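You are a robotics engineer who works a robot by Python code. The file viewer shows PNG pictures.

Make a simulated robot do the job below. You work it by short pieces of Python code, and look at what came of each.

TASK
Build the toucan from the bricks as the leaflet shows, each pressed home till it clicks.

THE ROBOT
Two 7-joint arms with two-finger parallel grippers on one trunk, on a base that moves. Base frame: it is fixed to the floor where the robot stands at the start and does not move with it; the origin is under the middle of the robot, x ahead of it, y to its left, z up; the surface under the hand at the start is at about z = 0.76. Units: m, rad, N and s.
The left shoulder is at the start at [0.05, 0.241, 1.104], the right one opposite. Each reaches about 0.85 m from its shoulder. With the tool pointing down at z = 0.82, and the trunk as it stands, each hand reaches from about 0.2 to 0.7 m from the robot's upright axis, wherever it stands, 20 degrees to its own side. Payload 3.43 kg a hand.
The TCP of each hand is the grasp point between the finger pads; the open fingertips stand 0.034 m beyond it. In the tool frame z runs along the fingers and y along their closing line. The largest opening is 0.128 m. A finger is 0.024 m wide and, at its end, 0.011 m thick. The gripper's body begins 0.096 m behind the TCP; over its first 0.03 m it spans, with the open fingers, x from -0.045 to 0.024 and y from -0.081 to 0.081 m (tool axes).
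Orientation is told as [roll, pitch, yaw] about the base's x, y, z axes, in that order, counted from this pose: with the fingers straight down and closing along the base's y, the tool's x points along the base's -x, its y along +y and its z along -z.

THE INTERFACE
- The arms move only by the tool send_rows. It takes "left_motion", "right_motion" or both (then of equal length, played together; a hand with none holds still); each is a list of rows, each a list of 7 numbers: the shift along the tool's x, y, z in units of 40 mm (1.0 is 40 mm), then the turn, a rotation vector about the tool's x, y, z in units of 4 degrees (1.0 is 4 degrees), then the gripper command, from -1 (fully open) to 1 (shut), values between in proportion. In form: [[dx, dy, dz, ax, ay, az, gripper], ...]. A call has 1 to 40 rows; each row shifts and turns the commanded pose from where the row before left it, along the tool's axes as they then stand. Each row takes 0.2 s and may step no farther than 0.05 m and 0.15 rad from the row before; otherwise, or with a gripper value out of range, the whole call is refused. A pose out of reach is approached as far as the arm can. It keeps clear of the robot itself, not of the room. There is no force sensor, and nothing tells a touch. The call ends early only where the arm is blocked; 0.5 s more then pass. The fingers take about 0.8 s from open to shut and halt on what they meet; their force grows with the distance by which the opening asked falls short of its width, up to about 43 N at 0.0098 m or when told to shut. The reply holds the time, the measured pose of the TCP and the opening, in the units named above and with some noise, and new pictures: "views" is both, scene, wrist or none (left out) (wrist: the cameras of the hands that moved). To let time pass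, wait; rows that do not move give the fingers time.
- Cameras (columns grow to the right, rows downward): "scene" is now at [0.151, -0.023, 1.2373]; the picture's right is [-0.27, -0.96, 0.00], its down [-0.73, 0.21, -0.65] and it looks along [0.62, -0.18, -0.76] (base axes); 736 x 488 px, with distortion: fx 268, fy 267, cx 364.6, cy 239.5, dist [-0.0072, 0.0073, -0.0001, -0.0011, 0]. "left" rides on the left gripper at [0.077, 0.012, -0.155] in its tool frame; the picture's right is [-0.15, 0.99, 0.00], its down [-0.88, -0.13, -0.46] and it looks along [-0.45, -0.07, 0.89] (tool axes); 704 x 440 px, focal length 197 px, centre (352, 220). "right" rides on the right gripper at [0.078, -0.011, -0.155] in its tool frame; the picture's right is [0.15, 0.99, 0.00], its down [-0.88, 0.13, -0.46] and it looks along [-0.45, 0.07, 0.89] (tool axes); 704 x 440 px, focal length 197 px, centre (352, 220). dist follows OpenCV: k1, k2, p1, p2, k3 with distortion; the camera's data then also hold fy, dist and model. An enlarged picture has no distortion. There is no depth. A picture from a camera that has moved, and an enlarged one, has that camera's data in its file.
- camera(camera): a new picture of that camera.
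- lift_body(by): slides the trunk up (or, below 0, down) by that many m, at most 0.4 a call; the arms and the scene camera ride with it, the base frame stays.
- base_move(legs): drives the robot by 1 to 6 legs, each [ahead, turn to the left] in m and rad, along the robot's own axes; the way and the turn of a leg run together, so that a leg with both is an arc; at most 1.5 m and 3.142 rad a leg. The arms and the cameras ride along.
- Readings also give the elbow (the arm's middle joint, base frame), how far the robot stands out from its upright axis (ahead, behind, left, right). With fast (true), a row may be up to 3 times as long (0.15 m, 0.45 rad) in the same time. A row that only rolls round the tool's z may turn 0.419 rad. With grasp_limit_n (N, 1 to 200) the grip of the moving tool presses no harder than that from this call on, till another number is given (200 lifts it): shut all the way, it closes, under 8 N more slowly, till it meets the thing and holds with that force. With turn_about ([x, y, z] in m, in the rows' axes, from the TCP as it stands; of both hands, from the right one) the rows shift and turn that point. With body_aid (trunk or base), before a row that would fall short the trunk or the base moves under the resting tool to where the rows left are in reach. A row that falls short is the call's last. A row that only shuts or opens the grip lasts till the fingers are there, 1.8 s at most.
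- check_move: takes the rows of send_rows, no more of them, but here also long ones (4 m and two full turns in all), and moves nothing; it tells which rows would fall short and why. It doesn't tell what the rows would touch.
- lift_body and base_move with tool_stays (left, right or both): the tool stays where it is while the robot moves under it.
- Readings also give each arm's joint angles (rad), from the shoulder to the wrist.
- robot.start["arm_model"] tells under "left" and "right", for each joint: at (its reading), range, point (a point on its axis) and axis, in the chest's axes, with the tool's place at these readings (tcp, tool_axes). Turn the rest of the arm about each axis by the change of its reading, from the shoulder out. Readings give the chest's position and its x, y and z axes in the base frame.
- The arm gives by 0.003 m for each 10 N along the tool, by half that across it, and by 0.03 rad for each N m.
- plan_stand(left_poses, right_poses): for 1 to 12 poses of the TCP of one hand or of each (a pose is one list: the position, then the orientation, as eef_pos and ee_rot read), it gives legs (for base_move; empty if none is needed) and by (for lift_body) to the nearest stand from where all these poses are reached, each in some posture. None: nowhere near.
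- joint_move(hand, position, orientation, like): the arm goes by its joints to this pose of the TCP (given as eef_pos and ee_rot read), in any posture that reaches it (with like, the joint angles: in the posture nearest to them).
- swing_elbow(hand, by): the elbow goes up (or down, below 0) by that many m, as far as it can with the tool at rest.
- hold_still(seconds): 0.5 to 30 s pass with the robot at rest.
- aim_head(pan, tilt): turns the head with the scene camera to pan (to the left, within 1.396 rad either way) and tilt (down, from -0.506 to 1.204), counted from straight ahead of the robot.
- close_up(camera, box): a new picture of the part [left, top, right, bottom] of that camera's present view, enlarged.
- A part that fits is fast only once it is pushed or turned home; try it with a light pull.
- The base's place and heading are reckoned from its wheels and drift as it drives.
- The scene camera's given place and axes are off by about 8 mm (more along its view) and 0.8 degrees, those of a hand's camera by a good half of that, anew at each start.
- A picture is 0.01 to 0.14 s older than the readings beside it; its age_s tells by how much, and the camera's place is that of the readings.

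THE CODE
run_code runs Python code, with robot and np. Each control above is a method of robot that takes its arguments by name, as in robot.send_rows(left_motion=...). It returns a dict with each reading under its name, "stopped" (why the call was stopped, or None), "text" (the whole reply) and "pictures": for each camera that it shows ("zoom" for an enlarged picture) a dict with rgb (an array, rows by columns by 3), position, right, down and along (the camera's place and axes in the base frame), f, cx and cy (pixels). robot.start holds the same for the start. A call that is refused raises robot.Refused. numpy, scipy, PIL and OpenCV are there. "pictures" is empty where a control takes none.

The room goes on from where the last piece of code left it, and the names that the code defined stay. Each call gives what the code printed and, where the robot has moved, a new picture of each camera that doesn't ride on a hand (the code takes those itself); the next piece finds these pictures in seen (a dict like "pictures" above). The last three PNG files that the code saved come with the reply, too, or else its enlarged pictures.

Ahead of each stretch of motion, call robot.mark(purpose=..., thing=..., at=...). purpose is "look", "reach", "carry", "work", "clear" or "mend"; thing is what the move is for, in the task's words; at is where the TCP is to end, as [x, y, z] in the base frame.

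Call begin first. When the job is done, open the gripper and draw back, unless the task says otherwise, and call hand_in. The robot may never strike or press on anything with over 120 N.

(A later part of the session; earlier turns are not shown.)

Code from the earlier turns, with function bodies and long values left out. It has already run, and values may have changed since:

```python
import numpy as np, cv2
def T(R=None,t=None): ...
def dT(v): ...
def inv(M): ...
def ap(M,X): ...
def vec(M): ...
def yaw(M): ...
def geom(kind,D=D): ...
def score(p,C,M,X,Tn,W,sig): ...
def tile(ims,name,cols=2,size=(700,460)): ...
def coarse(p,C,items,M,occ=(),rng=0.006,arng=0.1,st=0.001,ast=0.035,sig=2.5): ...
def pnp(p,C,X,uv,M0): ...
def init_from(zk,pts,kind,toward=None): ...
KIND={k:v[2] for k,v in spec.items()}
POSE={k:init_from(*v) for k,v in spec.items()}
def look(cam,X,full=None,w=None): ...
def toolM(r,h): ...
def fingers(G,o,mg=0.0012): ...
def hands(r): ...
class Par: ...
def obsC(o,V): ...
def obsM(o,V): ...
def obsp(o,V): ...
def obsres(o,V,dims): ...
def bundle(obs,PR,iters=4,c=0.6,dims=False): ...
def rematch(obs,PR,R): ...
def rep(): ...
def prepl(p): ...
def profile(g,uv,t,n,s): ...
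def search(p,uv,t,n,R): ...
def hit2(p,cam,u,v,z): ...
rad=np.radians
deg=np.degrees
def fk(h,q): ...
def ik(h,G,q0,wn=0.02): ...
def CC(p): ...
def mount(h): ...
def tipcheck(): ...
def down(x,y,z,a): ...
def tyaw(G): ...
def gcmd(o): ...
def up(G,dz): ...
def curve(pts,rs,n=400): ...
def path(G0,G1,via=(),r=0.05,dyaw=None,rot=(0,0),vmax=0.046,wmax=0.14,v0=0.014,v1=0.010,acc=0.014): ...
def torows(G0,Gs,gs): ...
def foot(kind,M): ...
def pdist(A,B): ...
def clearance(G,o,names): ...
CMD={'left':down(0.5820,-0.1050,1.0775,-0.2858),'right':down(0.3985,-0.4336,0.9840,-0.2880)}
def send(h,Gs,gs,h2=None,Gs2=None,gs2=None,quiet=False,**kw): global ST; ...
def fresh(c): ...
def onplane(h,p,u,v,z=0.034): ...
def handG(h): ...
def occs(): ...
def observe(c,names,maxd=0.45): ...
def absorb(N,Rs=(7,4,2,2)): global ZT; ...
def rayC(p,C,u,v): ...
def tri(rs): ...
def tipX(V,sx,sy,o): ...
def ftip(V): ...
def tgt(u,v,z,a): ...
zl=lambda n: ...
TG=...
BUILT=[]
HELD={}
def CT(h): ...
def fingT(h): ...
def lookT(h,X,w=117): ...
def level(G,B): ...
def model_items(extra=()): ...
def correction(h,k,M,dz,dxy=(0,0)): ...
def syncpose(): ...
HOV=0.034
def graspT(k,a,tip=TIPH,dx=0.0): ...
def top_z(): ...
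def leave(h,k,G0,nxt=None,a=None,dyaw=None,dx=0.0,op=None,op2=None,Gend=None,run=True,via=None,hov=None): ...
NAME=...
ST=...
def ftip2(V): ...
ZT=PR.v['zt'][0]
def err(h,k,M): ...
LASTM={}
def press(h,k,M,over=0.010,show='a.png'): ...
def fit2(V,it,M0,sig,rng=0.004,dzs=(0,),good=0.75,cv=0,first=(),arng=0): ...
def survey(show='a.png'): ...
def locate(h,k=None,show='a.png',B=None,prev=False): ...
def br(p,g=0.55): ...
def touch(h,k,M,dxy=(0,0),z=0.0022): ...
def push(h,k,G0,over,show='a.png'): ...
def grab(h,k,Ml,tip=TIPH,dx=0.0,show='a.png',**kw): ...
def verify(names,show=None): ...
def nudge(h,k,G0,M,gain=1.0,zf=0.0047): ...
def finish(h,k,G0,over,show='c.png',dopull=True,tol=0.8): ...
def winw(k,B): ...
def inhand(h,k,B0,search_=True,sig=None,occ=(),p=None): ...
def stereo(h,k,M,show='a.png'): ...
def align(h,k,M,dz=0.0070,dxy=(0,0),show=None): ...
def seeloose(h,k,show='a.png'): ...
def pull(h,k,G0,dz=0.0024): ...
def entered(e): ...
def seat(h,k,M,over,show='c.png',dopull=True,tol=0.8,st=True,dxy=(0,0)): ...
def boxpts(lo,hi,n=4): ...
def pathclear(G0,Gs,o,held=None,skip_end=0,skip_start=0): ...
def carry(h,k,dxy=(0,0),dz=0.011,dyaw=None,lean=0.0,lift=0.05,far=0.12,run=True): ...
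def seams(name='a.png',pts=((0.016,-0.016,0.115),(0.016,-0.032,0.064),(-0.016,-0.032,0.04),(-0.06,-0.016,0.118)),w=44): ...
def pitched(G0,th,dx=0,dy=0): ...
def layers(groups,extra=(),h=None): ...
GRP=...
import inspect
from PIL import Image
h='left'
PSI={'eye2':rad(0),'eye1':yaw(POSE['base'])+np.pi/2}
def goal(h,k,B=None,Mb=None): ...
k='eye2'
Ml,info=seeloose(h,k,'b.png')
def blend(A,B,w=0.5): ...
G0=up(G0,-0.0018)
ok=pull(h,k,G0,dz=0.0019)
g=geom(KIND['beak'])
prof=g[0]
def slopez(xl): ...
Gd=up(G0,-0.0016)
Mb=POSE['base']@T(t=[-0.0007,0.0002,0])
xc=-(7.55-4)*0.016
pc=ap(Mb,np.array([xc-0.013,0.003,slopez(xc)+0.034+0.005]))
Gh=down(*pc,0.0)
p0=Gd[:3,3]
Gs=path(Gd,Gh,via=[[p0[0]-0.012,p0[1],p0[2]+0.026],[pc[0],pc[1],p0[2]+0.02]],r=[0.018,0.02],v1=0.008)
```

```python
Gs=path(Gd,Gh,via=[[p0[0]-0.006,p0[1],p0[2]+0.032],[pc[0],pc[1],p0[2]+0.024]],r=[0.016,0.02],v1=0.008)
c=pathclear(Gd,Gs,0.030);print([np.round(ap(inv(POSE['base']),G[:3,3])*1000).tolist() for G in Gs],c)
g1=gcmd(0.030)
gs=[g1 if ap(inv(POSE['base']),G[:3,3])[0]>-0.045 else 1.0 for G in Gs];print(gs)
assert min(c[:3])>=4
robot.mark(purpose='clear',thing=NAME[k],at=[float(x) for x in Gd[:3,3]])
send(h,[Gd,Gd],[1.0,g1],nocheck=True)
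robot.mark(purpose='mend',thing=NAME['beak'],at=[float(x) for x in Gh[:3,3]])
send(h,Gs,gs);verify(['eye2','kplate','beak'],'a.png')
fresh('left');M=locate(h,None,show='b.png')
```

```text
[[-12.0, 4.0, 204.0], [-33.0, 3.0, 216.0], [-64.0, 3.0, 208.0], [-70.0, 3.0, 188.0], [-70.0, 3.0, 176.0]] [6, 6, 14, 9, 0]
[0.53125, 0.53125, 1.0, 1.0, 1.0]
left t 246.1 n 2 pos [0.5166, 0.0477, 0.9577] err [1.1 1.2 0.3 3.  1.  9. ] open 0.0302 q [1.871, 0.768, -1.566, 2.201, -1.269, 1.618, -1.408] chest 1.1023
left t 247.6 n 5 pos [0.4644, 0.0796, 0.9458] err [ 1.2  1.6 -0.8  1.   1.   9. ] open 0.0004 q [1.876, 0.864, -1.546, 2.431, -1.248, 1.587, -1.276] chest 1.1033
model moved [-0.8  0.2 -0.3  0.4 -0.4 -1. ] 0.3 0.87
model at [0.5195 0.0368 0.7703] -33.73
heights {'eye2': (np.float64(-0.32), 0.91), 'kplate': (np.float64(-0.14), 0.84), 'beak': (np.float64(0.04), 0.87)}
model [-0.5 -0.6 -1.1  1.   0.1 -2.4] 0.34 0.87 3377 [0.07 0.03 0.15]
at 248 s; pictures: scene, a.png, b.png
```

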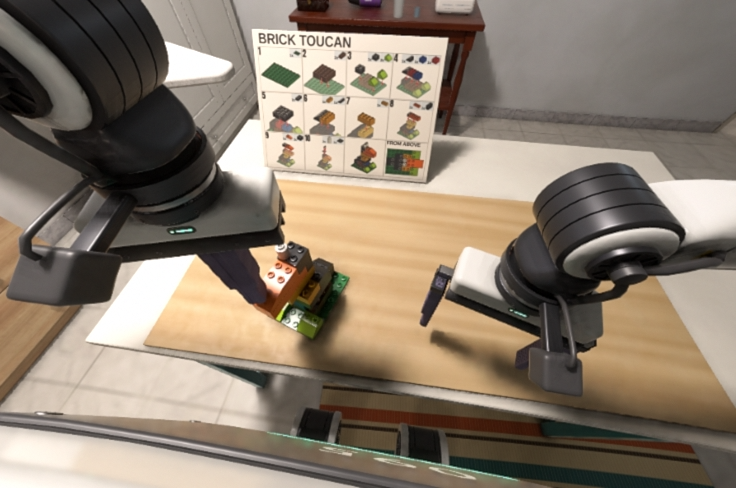

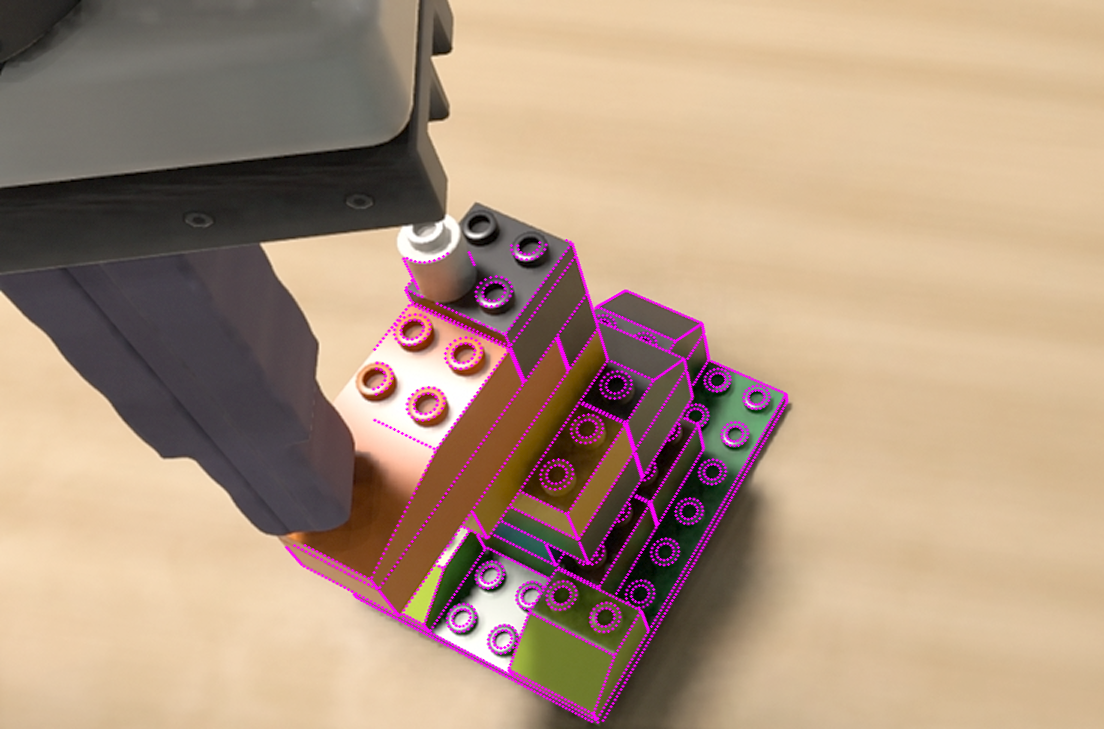

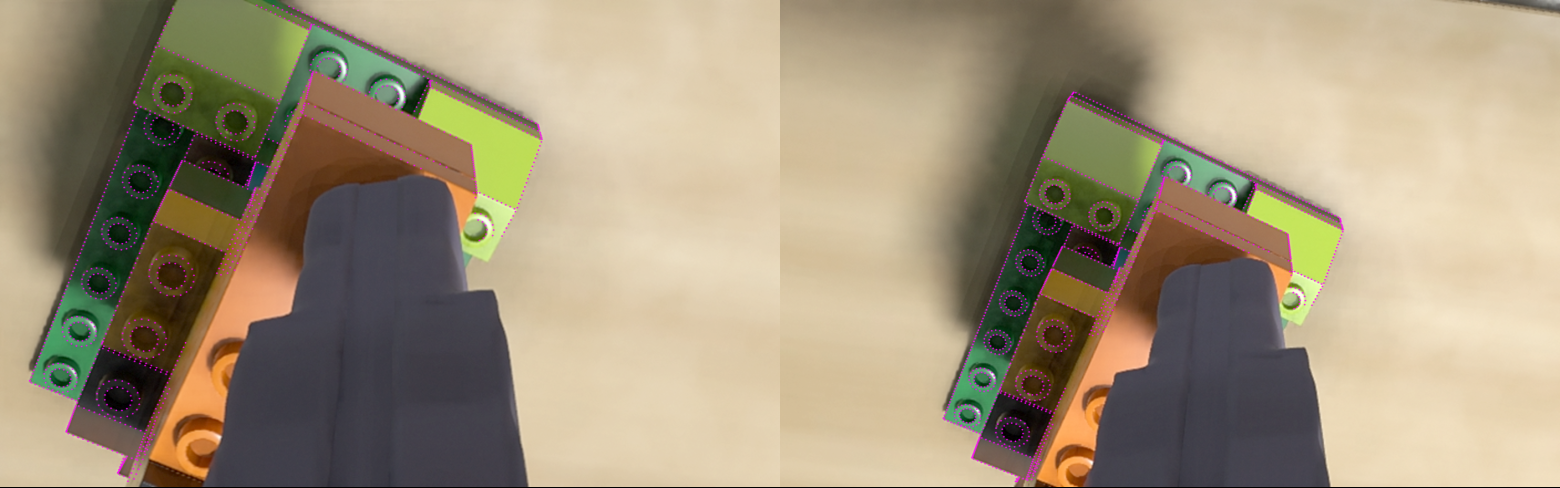

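```python
print(np.round(inv(M)[:3,3]*1000,1),np.round(deg(yaw(M@np.eye(4))),1),[ (j['range']) for j in (robot.start['arm_model']['left']['joints'] if 'joints' in robot.start['arm_model']['left'] else [])])
def beakseam(name):
    fresh('scene');fresh('left')
    a=look('left',ap(POSE['base'],np.array([-0.08,0.0,0.1216])),w=56)
    b=look('scene',ap(POSE['base'],np.array([-0.066,-0.016,0.1216])),w=40)
    c=look('scene',ap(POSE['base'],np.array([-0.026,-0.016,0.1216])),w=40)
    d=look('right',ap(POSE['base'],np.array([-0.0,-0.016,0.075])),w=90)
    tile([br(p,.7) for p in(a,b,c,d)],name,2,(760,490));return a,b,c,d
BS0=beakseam('a.png')
```

```text
[-69.7   5.1 176.4] -145.8 []
at 248 s; pictures: a.png
```

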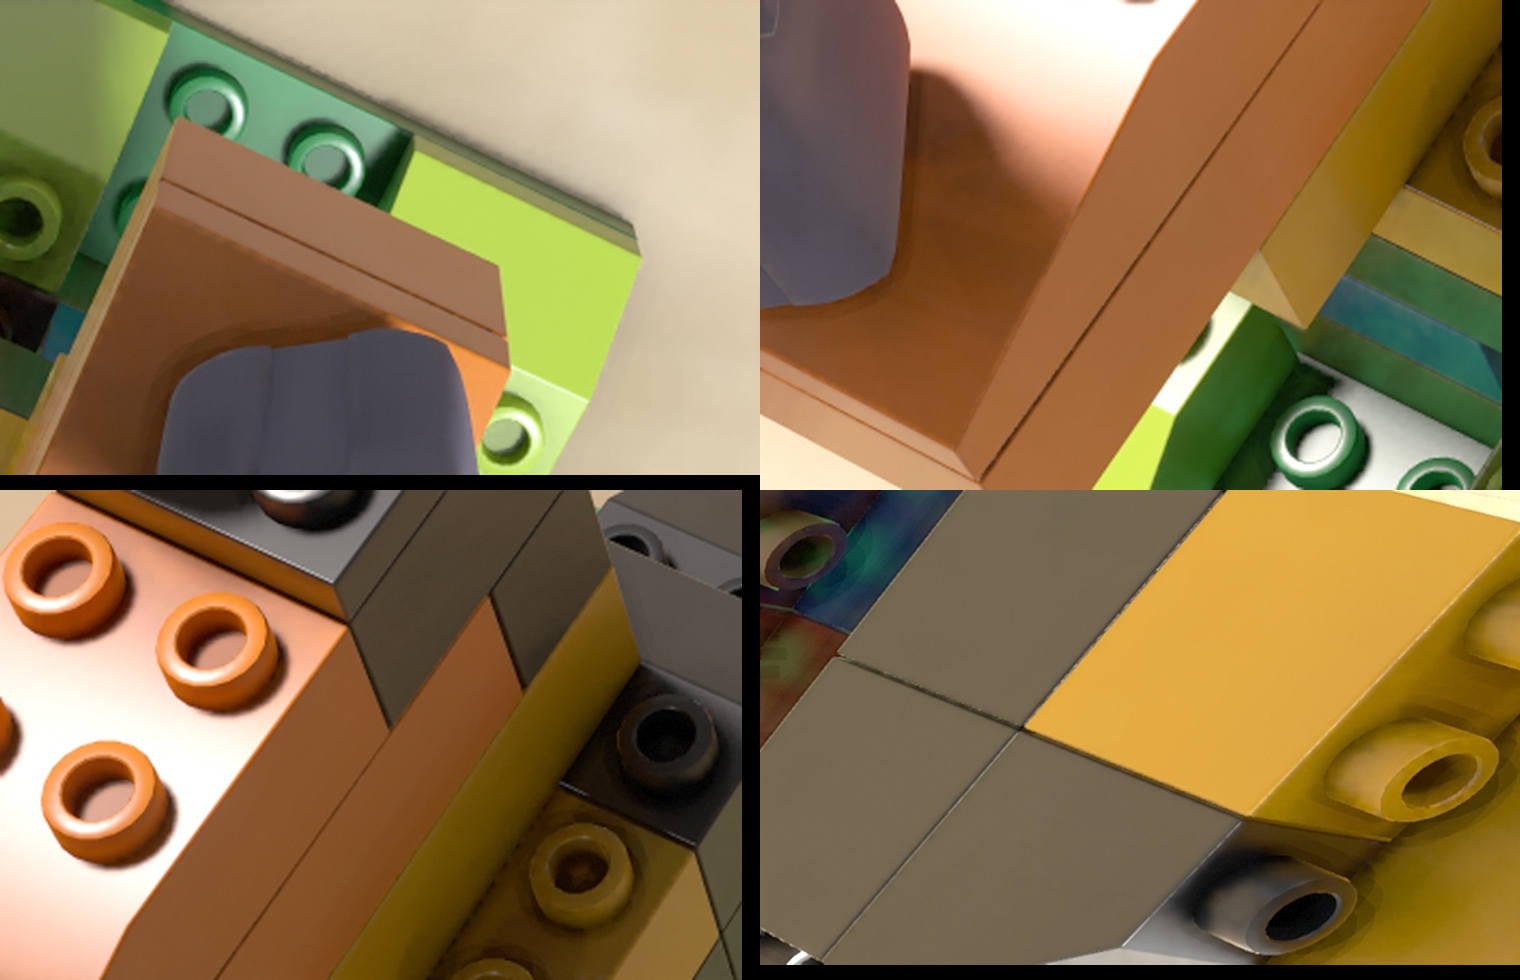

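```python
Rb=POSE['base'][:3,:3]
def sh(G,x,y,z):
    G=G.copy();G[:3,3]+=Rb@np.array([x,y,0])+[0,0,z];return G
Gc=sh(CMD[h],0.0015,-0.0045,-0.005)
Gp=sh(Gc,0.0017,0,-0.0098)
robot.mark(purpose='mend',thing=NAME['beak'],at=[float(x) for x in Gc[:3,3]])
send(h,[sh(Gc,0,0,0.001),sh(Gc,0.0009,0,-0.0048),Gp],1.0)
fresh('left');M=locate(h,None,show=None,prev=True);print(np.round(inv(M)[:3,3]*1000,1))
BS1=beakseam('a.png')
Ms=layers(GRP)
```

```text
left t 248.4 n 3 pos [0.4639, 0.0758, 0.9414] err [ 0.6  3.3  9.6 -4.  -7.   5. ] open 0.0004 q [1.861, 0.841, -1.555, 2.429, -1.276, 1.574, -1.258] chest 1.1057
model [ 0.5 -0.2 -1.   3.2 -2.4  1.4] 0.35 0.88 3186 [0.07 0.04 0.15]
[-67.9   0.6 171.5]
all [ 0.7 -0.2 -0.2  4.3 -3.4  0.9] 0.36 0.85
['base', 'brownA', 'brownB', 'limeA', 'limeB', 'k22A', 'ksl2'] [-0.15 -0.16  0.26 -4.57  6.74  1.  ] 0.32 0.87 [0.19 1.82 1.37]
['k24A', 'k24B', 'ksl4', 'yelB'] [ 0.02 -0.12  0.21 -1.14  1.31 -1.46] 0.29 0.87 [0.43 2.05 2.02]
['yelA', 'k12', 'or25', 'k22B'] [-0.04  0.05  0.   -0.28 -2.79 -0.01] 0.22 0.93 [0.37 3.12 3.71]
['beak'] [-0.01 -0.04  0.13  5.82 -5.99 -1.2 ] 0.26 0.87 [0.33 4.41 4.73]
at 249 s; pictures: scene, a.png
```

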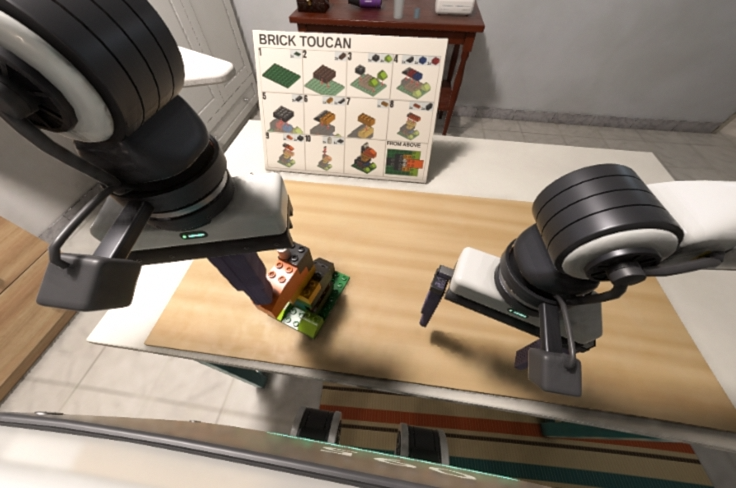

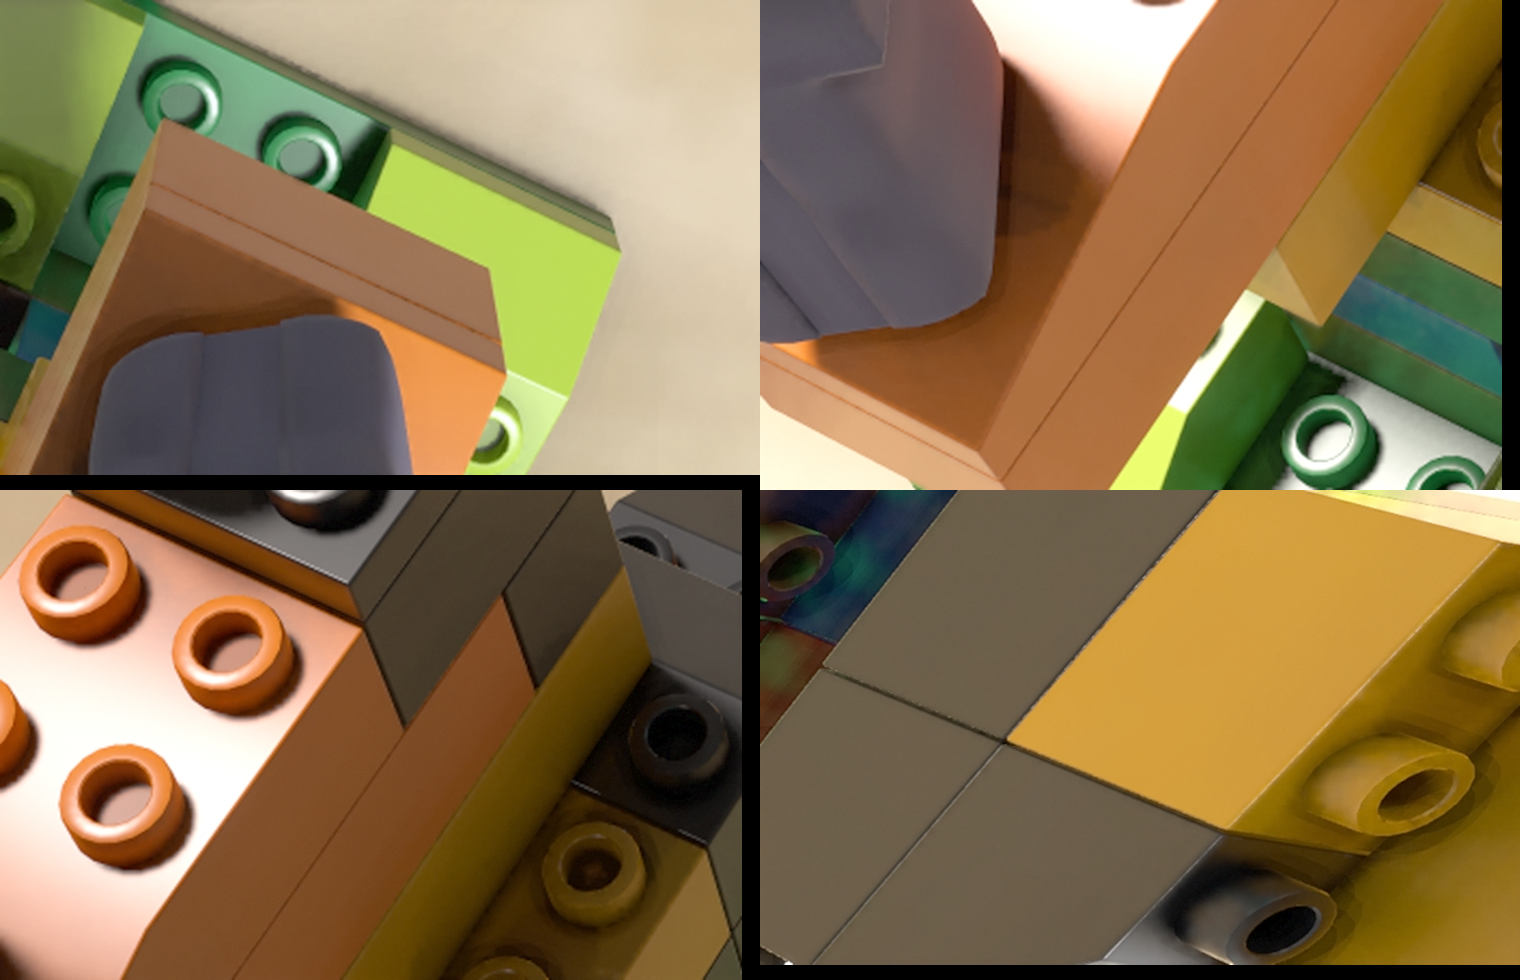

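```python
import cv2
from scipy.optimize import least_squares
r=robot.camera(camera='scene');p=r['pictures']['scene']
pr=robot.close_up(camera='scene',box=[240,10,470,200])['pictures']['zoom']
print({a:(np.round(b,4) if a!='rgb' else b.shape) for a,b in pr.items() if a in('rgb','position','right','down','along','f','cx','cy')})
Image.fromarray(pr['rgb']).resize((1472,int(pr['rgb'].shape[0]*2))).save('a.png')
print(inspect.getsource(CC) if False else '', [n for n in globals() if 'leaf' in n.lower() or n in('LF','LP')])
```

```text
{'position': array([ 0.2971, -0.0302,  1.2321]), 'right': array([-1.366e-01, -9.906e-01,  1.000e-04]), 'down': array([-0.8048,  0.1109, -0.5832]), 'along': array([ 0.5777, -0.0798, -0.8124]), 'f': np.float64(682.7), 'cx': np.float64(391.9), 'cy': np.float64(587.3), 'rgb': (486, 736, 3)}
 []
at 249 s; pictures: a.png
```

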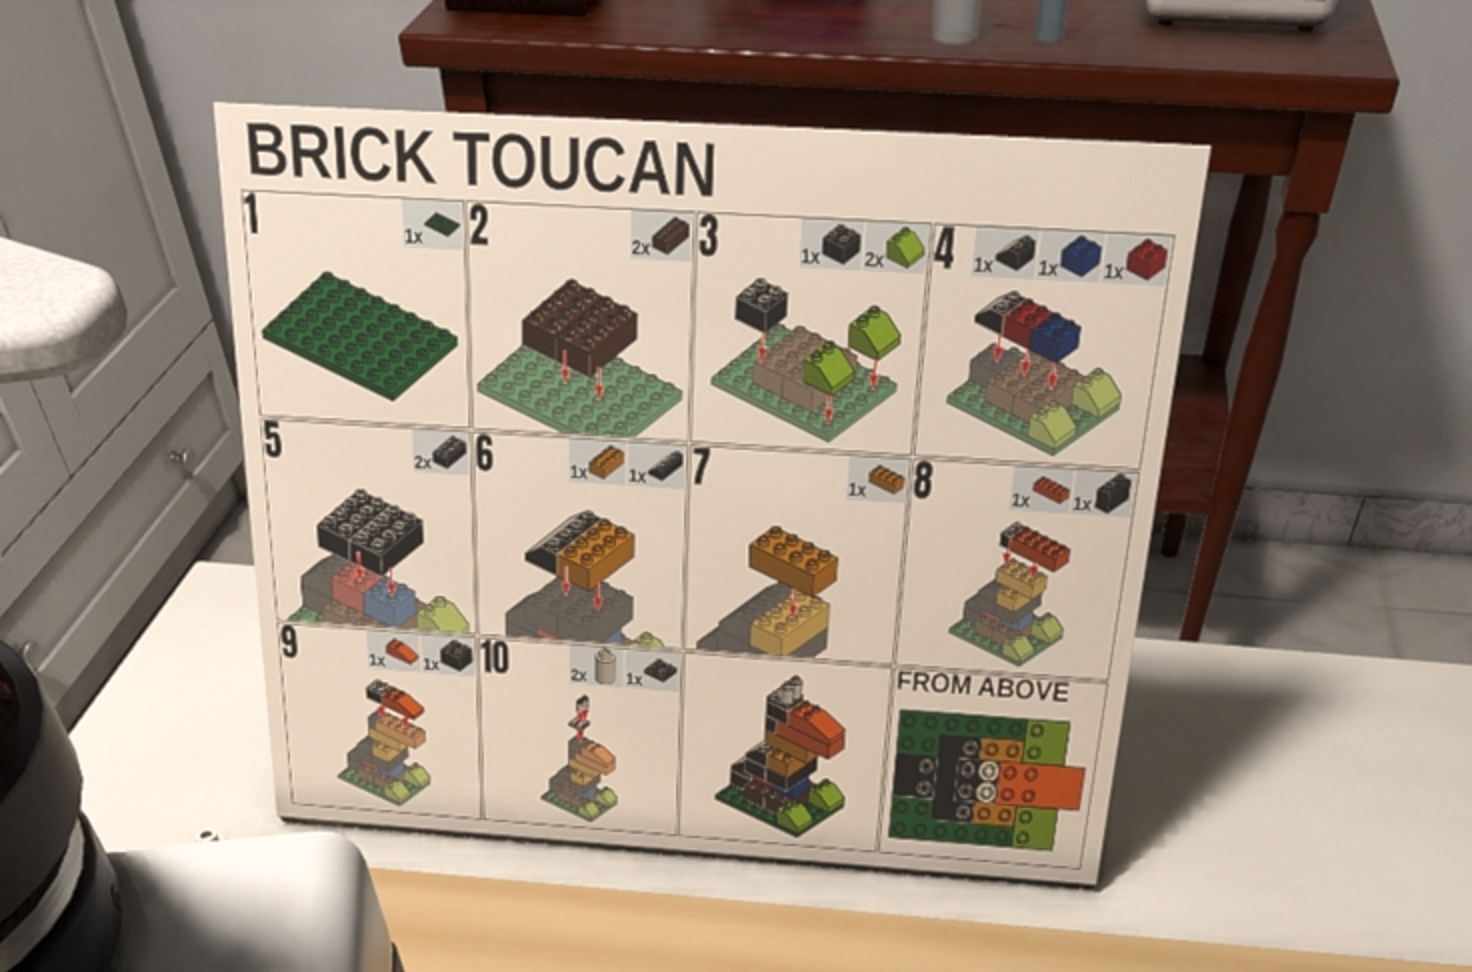

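```python
uv=np.array([[214,101],[1210,146],[1098,885],[279,817]])/2
def rayz(u): 
    d=pr['along']+pr['right']*(u[0]-pr['cx'])/pr['f']+pr['down']*(u[1]-pr['cy'])/pr['f'];return np.array(d)
o=np.array(pr['position']);rs=[rayz(u) for u in uv]
for zb in(0.762,0.771):
    BR=o+rs[2]*(zb-o[2])/rs[2][2];BL=o+rs[3]*(zb-o[2])/rs[3][2]
    ex=(BR-BL)/np.linalg.norm(BR-BL)
    TL=o+rs[0]*((BL-o)@ex)/(rs[0]@ex) 
    f=lambda s:np.r_[(o+rs[0]*s[0]-BL)-(o+rs[1]*s[1]-BR),((o+rs[0]*s[0]-BL)@ex)]
    s=least_squares(f,[0.6,0.6]).x;TL=o+rs[0]*s[0];TR=o+rs[1]*s[1]
    eu=(TL-BL+TR-BR)/2;print(np.round([BL,BR,TL,TR],3),'lean back',deg(np.arctan2(np.hypot(*eu[:2]),eu[2])),np.round(f(s),4))
n=np.cross(ex,eu);n/=np.linalg.norm(n);n*=-np.sign(n[0]);Hh=np.linalg.norm(eu);eu/=Hh;Wd=np.linalg.norm(BR-BL)
Ph=np.vstack([boxpts([-.012,-.033,-0.096],[.012,.033,.034]),boxpts([-.045,-.081,-.126],[.024,.081,-.096],7),boxpts([-.055,-.09,-.19],[.04,.09,-.126],7),boxpts([-.07,-.07,-.33],[.07,.07,-.19],7),boxpts([.05,-.035,-.18],[.11,.035,-.135])])
def leafclear(G):
    X=ap(G,Ph)-BL;a=X@ex;b=X@eu;c=X@n
    da=np.maximum(np.maximum(-a,a-Wd),0);db=np.maximum(np.maximum(-b,b-Hh),0)
    return round(1000*np.min(np.where((da+db==0),c,np.sqrt(da**2+db**2+c**2))))
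print('kplate grasp',leafclear(down(0.79,0.166,0.804,rad(13))))
for a in(0,10,20,30,45,56):
    G=graspT('eye1',a,0.0075,-0.0025);Gh_=graspT('eye1',a,HOV,-0.0025)
    Gs=path(CMD[h],Gh_,via=[[*CMD[h][:2,3],1.0],[0.7,0.16,0.96]],r=[0.02,0.05])
    print(a,leafclear(G),leafclear(Gh_),robot.check_move(left_motion=torows(CMD[h],Gs+[G],[1.0]*(len(Gs)+1)))['text'][:200])
```

```text
[[ 0.895  0.153  0.762]
 [ 0.787 -0.256  0.762]
 [ 1.043  0.115  1.024]
 [ 0.935 -0.294  1.024]] lean back 30.29653579961628 [-0.0002 -0.0006  0.0001 -0.0008]
[[ 0.884  0.15   0.771]
 [ 0.777 -0.252  0.771]
 [ 1.029  0.112  1.028]
 [ 0.923 -0.289  1.028]] lean back 30.296535794364473 [-0.0002 -0.0005  0.0001 -0.0007]
kplate grasp 69
0 16 30 every row is in reach
10 12 26 every row is in reach
20 9 22 every row is in reach
30 6 19 every row is in reach
45 6 17 every row is in reach
56 6 18 every row is in reach
at 249 s; pictures: scene
```

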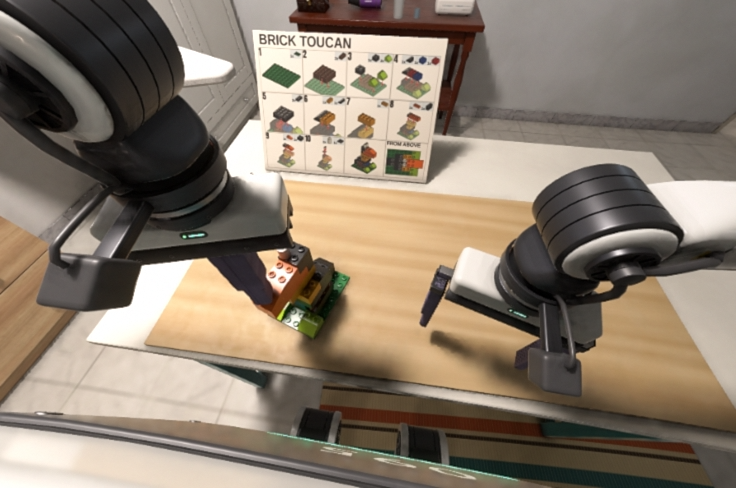

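```python
k='eye1';G=CMD[h];Gh=graspT(k,10,HOV,-0.0025)
Gs=path(G,Gh,via=[[*(G[:2,3]+[-0.002,0.002]),0.985],[0.60,0.125,0.985],[Gh[0,3]-0.012,Gh[1,3],Gh[2,3]+0.04]],r=[0.022,0.06,0.04],rot=(0.04,0.02))
g2=gcmd(0.033);gs=[1.0,1.0]+[g2]*(len(Gs)-2)
c=pathclear(G,Gs,0.033);print(c,[np.round(g_[:3,3],3).tolist() for g_ in Gs],[leafclear(g_) for g_ in Gs])
assert min(c[2:])>=12
robot.mark(purpose='reach',thing=NAME[k],at=[float(x) for x in Gh[:3,3]])
send(h,Gs,gs)
verify(['eye2','kplate','beak'],None);Ms=layers(GRP);seams('a.png')
Ml,info=seeloose(h,k,'b.png');print(np.round((handG(h)@Ml)[:3,3],4))
Image.fromarray(robot.camera(camera='left')['pictures']['left']['rgb']).resize((1408,880),Image.LANCZOS).save('c.png')
```

```text
[0, 11, 10, 15, 39, 78, 115, 143, 163, 181, 206, 223, 228] [[0.463, 0.073, 0.953], [0.471, 0.078, 0.983], [0.512, 0.093, 0.985], [0.554, 0.108, 0.985], [0.596, 0.121, 0.98], [0.637, 0.132, 0.968], [0.678, 0.14, 0.951], [0.718, 0.147, 0.933], [0.758, 0.155, 0.915], [0.798, 0.162, 0.898], [0.832, 0.168, 0.877], [0.848, 0.17, 0.853], [0.853, 0.17, 0.839]] [396, 402, 371, 339, 304, 265, 224, 182, 141, 100, 62, 37, 26]
Traceback (most recent call last):
  File "code121", line 5, in <module>
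    assert min(c[2:])>=12
           ^^^^^^^^^^^^^^
AssertionError
at 249 s; pictures: none, as the robot has not moved
```

```python
Gs=path(G,Gh,via=[[*(G[:2,3]+[-0.002,0.004]),0.997],[0.60,0.135,0.997],[Gh[0,3]-0.012,Gh[1,3],Gh[2,3]+0.04]],r=[0.028,0.06,0.04],rot=(0.04,0.02))
gs=[1.0,1.0]+[g2]*(len(Gs)-2)
c=pathclear(G,Gs,0.033);print(c)
assert min(c[2:])>=14
robot.mark(purpose='reach',thing=NAME[k],at=[float(x) for x in Gh[:3,3]])
send(h,Gs,gs)
verify(['eye2','kplate','beak'],None);Ms=layers(GRP);seams('a.png')
Ml,info=seeloose(h,k,'b.png');print(np.round((handG(h)@Ml)[:3,3],4))
Image.fromarray(robot.camera(camera='left')['pictures']['left']['rgb']).resize((1408,880),Image.LANCZOS).save('c.png')
```

```text
[0, 12, 20, 26, 43, 80, 116, 146, 168, 183, 206, 222, 228]
left t 251.7 n 13 pos [0.8536, 0.1722, 0.839] err [ 0.5  1.8  0.4 -3.3  1.5 -2.5] open 0.0331 q [1.538, 0.555, -1.634, 0.703, -1.524, 1.499, -2.536] chest 1.1075
model moved [ 0.9 -0.3 -0.4  0.7 -1.1  2.2] 0.29 0.87
model at [0.5202 0.036  0.7702] -33.6
heights {'eye2': (np.float64(0.07), 0.85), 'kplate': (np.float64(0.03), 0.83), 'beak': (np.float64(-0.23), 0.88)}
all [-0.  -0.  -0.1  2.5 -2.2 -1.1] 0.35 0.85
['base', 'brownA', 'brownB', 'limeA', 'limeB', 'k22A', 'ksl2'] [-0.13 -0.14  0.26 -3.22  6.14  0.8 ] 0.31 0.85 [0.19 1.83 1.37]
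['k24A', 'k24B', 'ksl4', 'yelB'] [ 0.   -0.14  0.27 -0.44  0.24 -1.69] 0.29 0.87 [0.43 2.06 2.06]
['yelA', 'k12', 'or25', 'k22B'] [-0.02  0.04 -0.02 -0.45 -1.42 -0.65] 0.18 0.94 [0.35 3.1  3.68]
['beak'] [ 0.03 -0.01  0.07  5.36 -2.66 -1.3 ] 0.28 0.84 [0.27 3.46 4.12]
loose eye1 in tool [-1.5 -1.5 68. ] chg [-1.8 -0.4  1.4  0.1 -0.1  0. ] 0.52 0.76
[0.8537 0.1704 0.772 ]
at 252 s; pictures: scene, a.png, b.png, c.png
```

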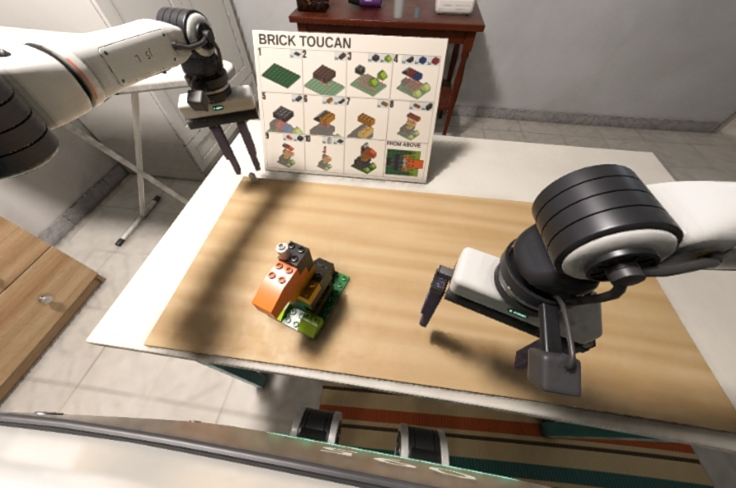

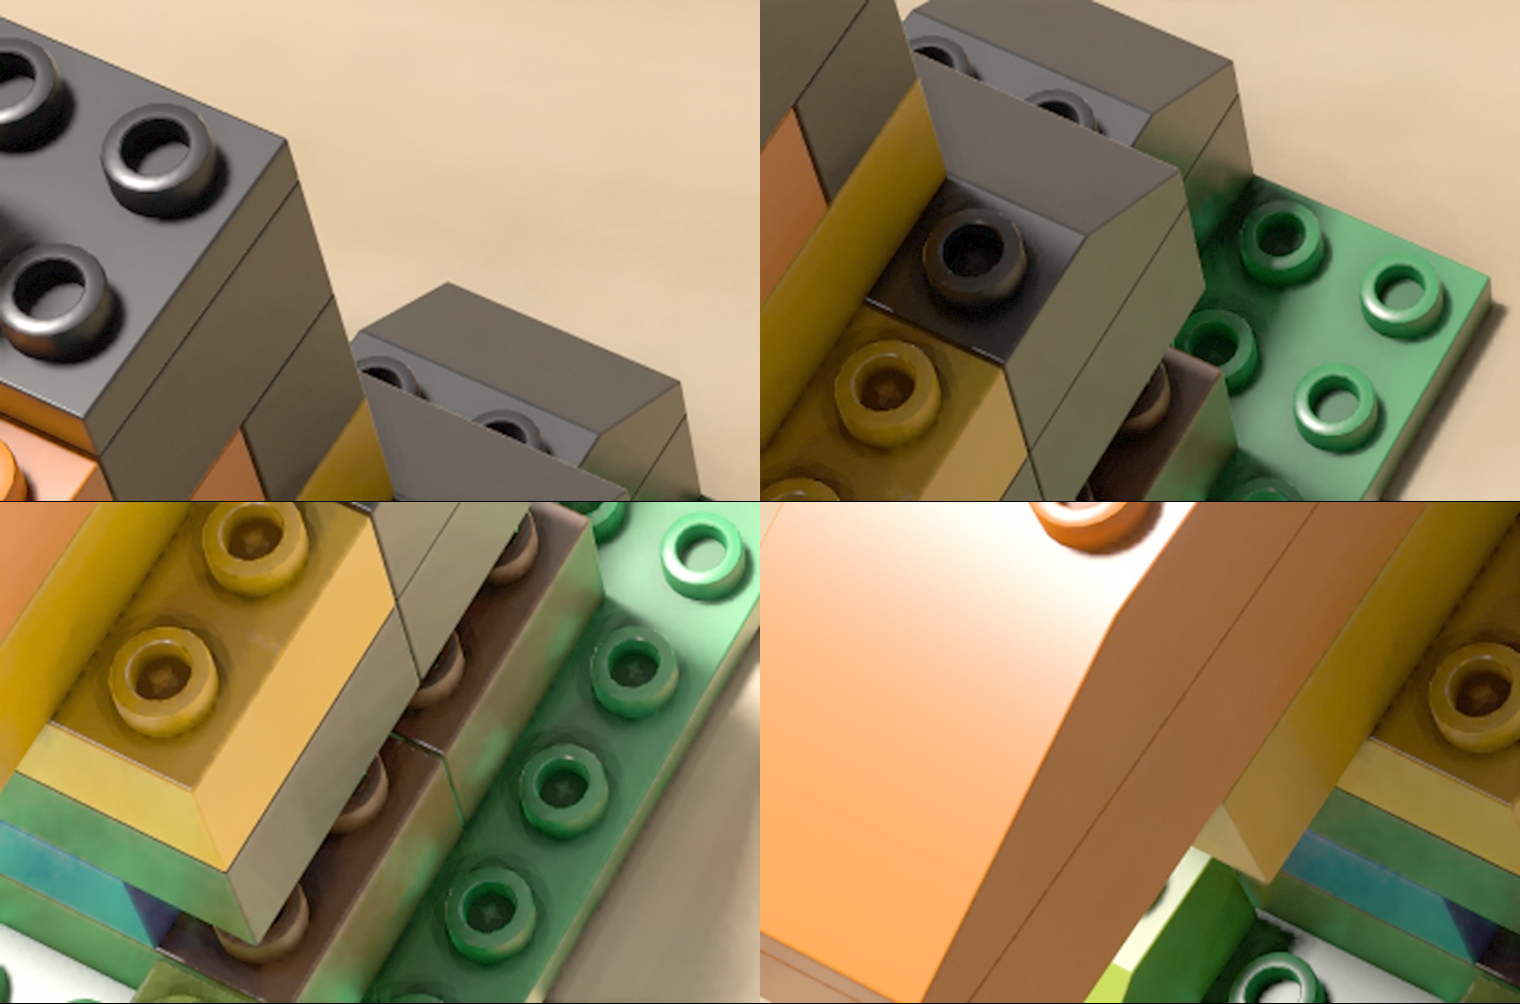

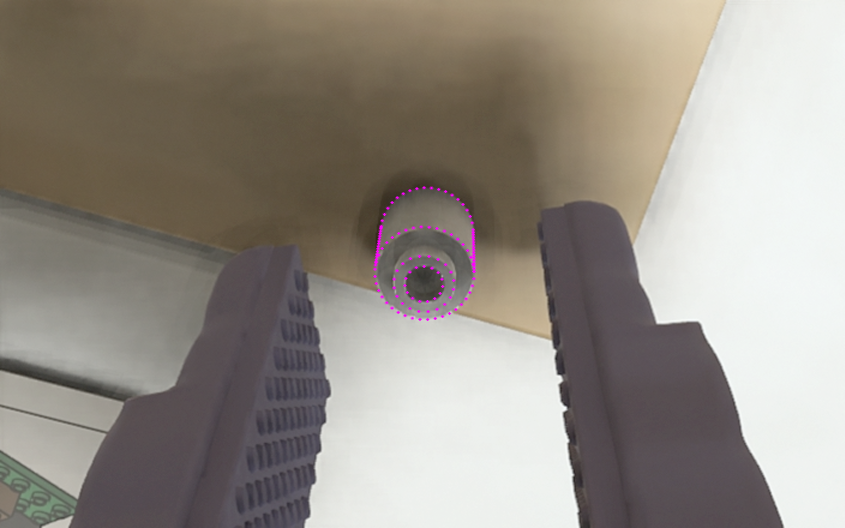

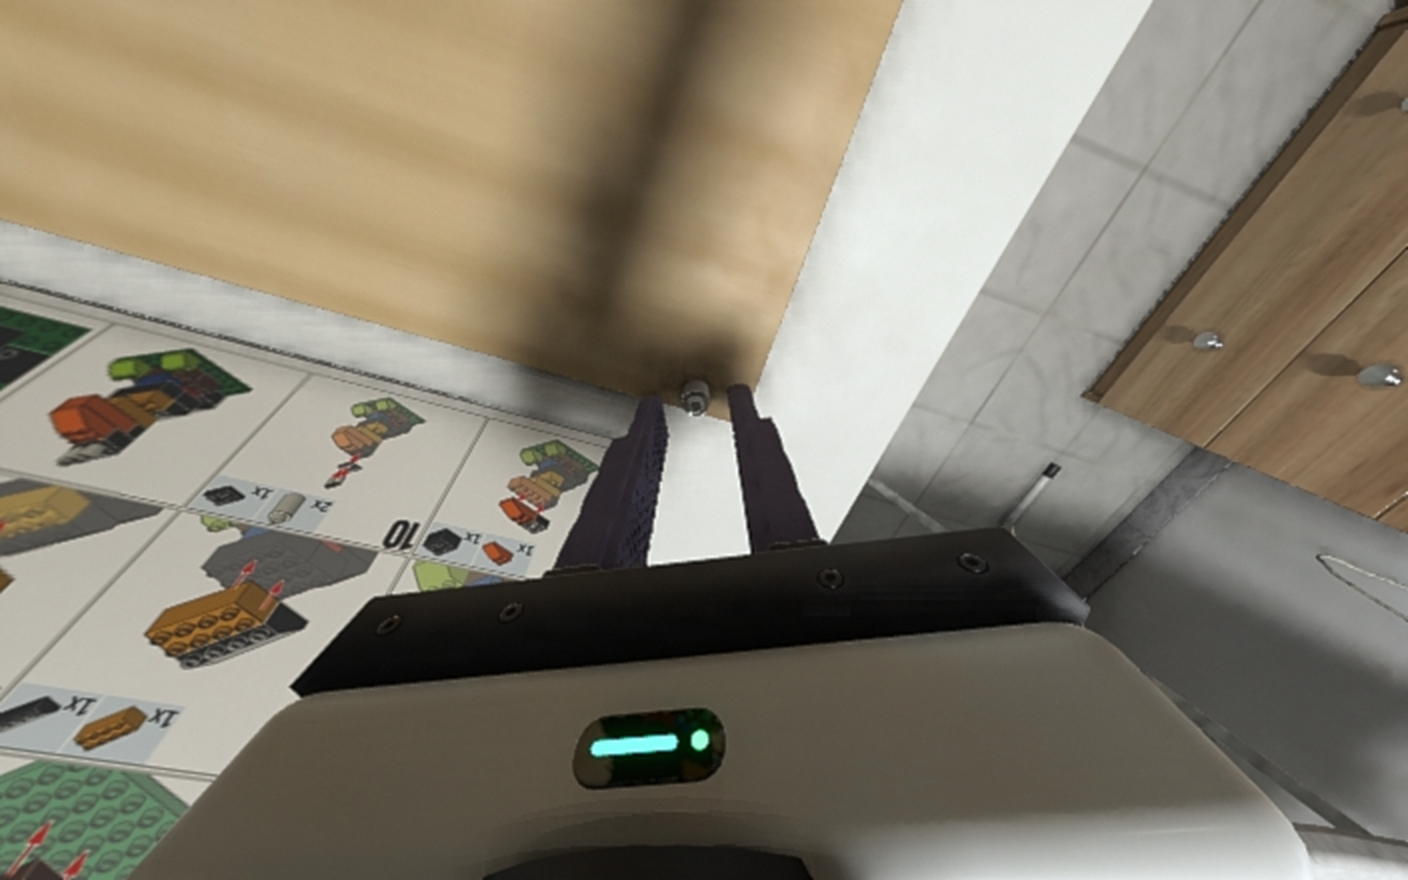

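```python
pl=robot.camera(camera='left')['pictures']['left'];Gm=handG(h)
def hit(u,v,z):
    d=np.array(pl['along'])+np.array(pl['right'])*(u-pl['cx'])/pl['f']+np.array(pl['down'])*(v-pl['cy'])/pl['f'];o=np.array(pl['position']);return o+d*(z-o[2])/d[2]
pe=hit(347.5,196,ZT+0.003)
for z in(0.762,ZT):
    a,b=hit(300,216.5,z),hit(150,180,z);t=(a-b)[:2]/np.linalg.norm((a-b)[:2]);nn=np.array([t[1],-t[0]])
    fin=[pe[:2]+Gm[:2,:2]@np.array([x,y]) for x in(-.0095,.0145) for y in(-.029,.029)]
    print(np.round(a,3),np.round(pe,3),'gap',round(min(abs((a[:2]-f_)@nn) for f_ in fin)*1000))
gap=min(abs((a[:2]-f_)@nn) for f_ in fin)
assert gap>0.008
grab(h,k,Ml,tip=0.0075,dx=-0.0025,show='a.png')
print(ST['left_opening'],np.round(HELD[h],4))
PSI['eye1']=yaw(POSE['base'])+np.pi/2
carry(h,k,dxy=(0,-0.002),lean=-0.012,run=False)
```

```text
[0.89  0.104 0.762] [0.855 0.166 0.774] gap 28
[0.885 0.107 0.771] [0.855 0.166 0.774] gap 23
left t 253.1 n 3 pos [0.8534, 0.1699, 0.8128] err [ 1.   1.1  0.7 -4.3  1.3  7.5] open 0.0141 q [1.492, 0.541, -1.635, 0.682, -1.529, 1.452, -2.532] chest 1.1075
in hand eye1 [-2.12, -0.02, 42.49] chg [-0.4 -0.1 -1.   0.3 -0.2 -0. ] 0.48 0.76 [0.28 0.08 0.65]
0.0141 [[-9.850e-01 -1.727e-01  2.000e-04 -2.100e-03]
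 [-1.727e-01  9.850e-01 -3.000e-04 -0.000e+00]
 [-2.000e-04 -3.000e-04 -1.000e+00  4.250e-02]
 [ 0.000e+00  0.000e+00  0.000e+00  1.000e+00]]
clear [219, 218, 199, 179, 165, 150, 120, 89, 53, 26, 20, 0, 0]
at 253 s; pictures: scene, a.png
```

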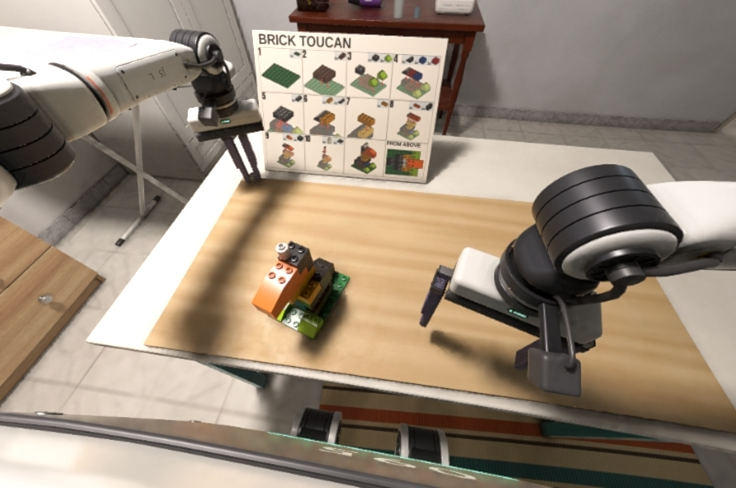

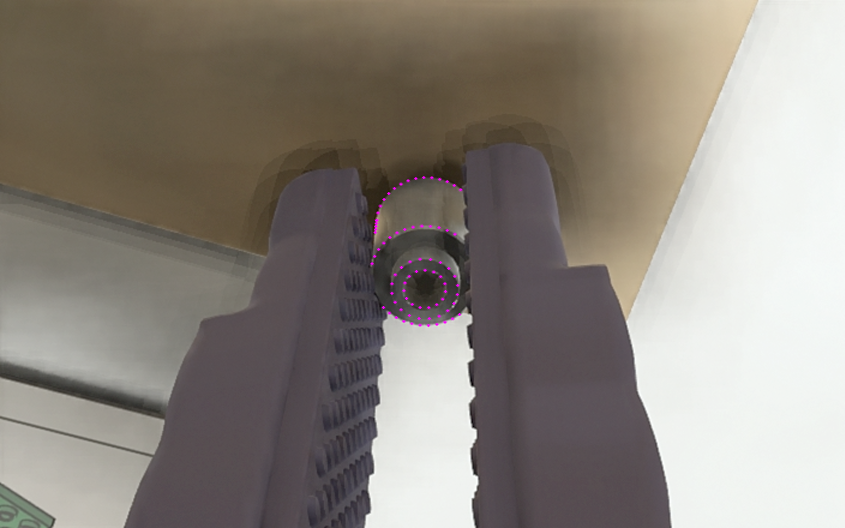

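```python
def carry_eye(h,k,off=0.0038,dz=0.011):
    Gp=level(goal(h,k),HELD[h]);Gh=up(Gp,dz);o=POSE['base'][:3,:3]@np.array([0,-off,0]);Gh[:3,3]+=o
    G=CMD[h];zb=HELD[h][2,3];zc=top_z()+zb+0.022
    d=Gh[:2,3]-G[:2,3];L=np.linalg.norm(d)
    v=[[*(G[:2,3]+d/L*0.012),G[2,3]+0.05],[*(Gh[:2,3]-d/L*0.12),zc],[*(Gh[:2,3]+o[:2]*1.2),zc]]
    Gs=path(G,Gh,via=v,r=[0.03,0.04,0.02],rot=(0.06,0.03),v1=0.007)
    S=[G]+Gs;out=[]
    for a,b in zip(S[:-1],S[1:]):
        m=9
        for t in np.linspace(0,1,9):
            q=(inv(POSE['base'])@a@dT(vec(inv(a)@b)*t)@HELD[h])[:3,3]-TG['eye2'][:3,3]
            m=min(m,np.hypot(max(np.hypot(*q[:2])-0.0154,0),max(q[2]-0.0236,0)))
        out.append(round(m*1000,1))
    return Gp,Gs,out
Gp,Gs,c=carry_eye(h,k);print(c,[leafclear(g_) for g_ in Gs[:4]],pathclear(CMD[h],Gs,0.0145))
assert min(c)>=3.5
robot.mark(purpose='carry',thing=NAME[k],at=[float(x) for x in Gp[:3,3]])
send(h,Gs,1.0);fresh(h)
M=locate(h,k,show='b.png')
B2=stereo(h,k,M,'a.png')
```

```text
[np.float64(337.9), np.float64(323.8), np.float64(289.2), np.float64(251.6), np.float64(213.9), np.float64(176.2), np.float64(138.4), np.float64(100.5), np.float64(61.1), np.float64(26.4), np.float64(20.2), np.float64(5.5), np.float64(4.4)] [26, 50, 86, 122] [219, 215, 196, 178, 165, 148, 118, 86, 50, 31, 29, 9, 4]
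left t 256.1 n 13 pos [0.5061, 0.0286, 0.9704] err [ 0.3 -0.3 -0.9  0.3  2.2  2.6] open 0.0141 q [1.927, 0.696, -1.574, 2.175, -1.216, 1.6, -0.384] chest 1.1025
in hand eye1 [-1.71, 0.12, 41.49] chg [-0.4  0.1  1.   2.2 -2.2  0. ] 0.45 0.71 [0.28 0.08 0.65]
model [-0.4 -0.6 -0.8  3.1 -0.6 -2. ] 0.35 0.85 4298 [0.04 0.04 0.14]
>> brick from seat (plate axes) mm [ 0.05 -3.21 12.18] mrad [0.6 5.7 5.5]
scene model [ 0.   0.  -0.2  2.1 -2.1 -0.9] 0.3 0.86
stereo in hand [-1.89, 0.12, 41.93] 0.36 0.78 [0.26 0.09 0.61] 
>> from seat [ 0.06 -3.03 11.75] [0.9 6.3 5.5]
at 256 s; pictures: scene, b.png, a.png
```

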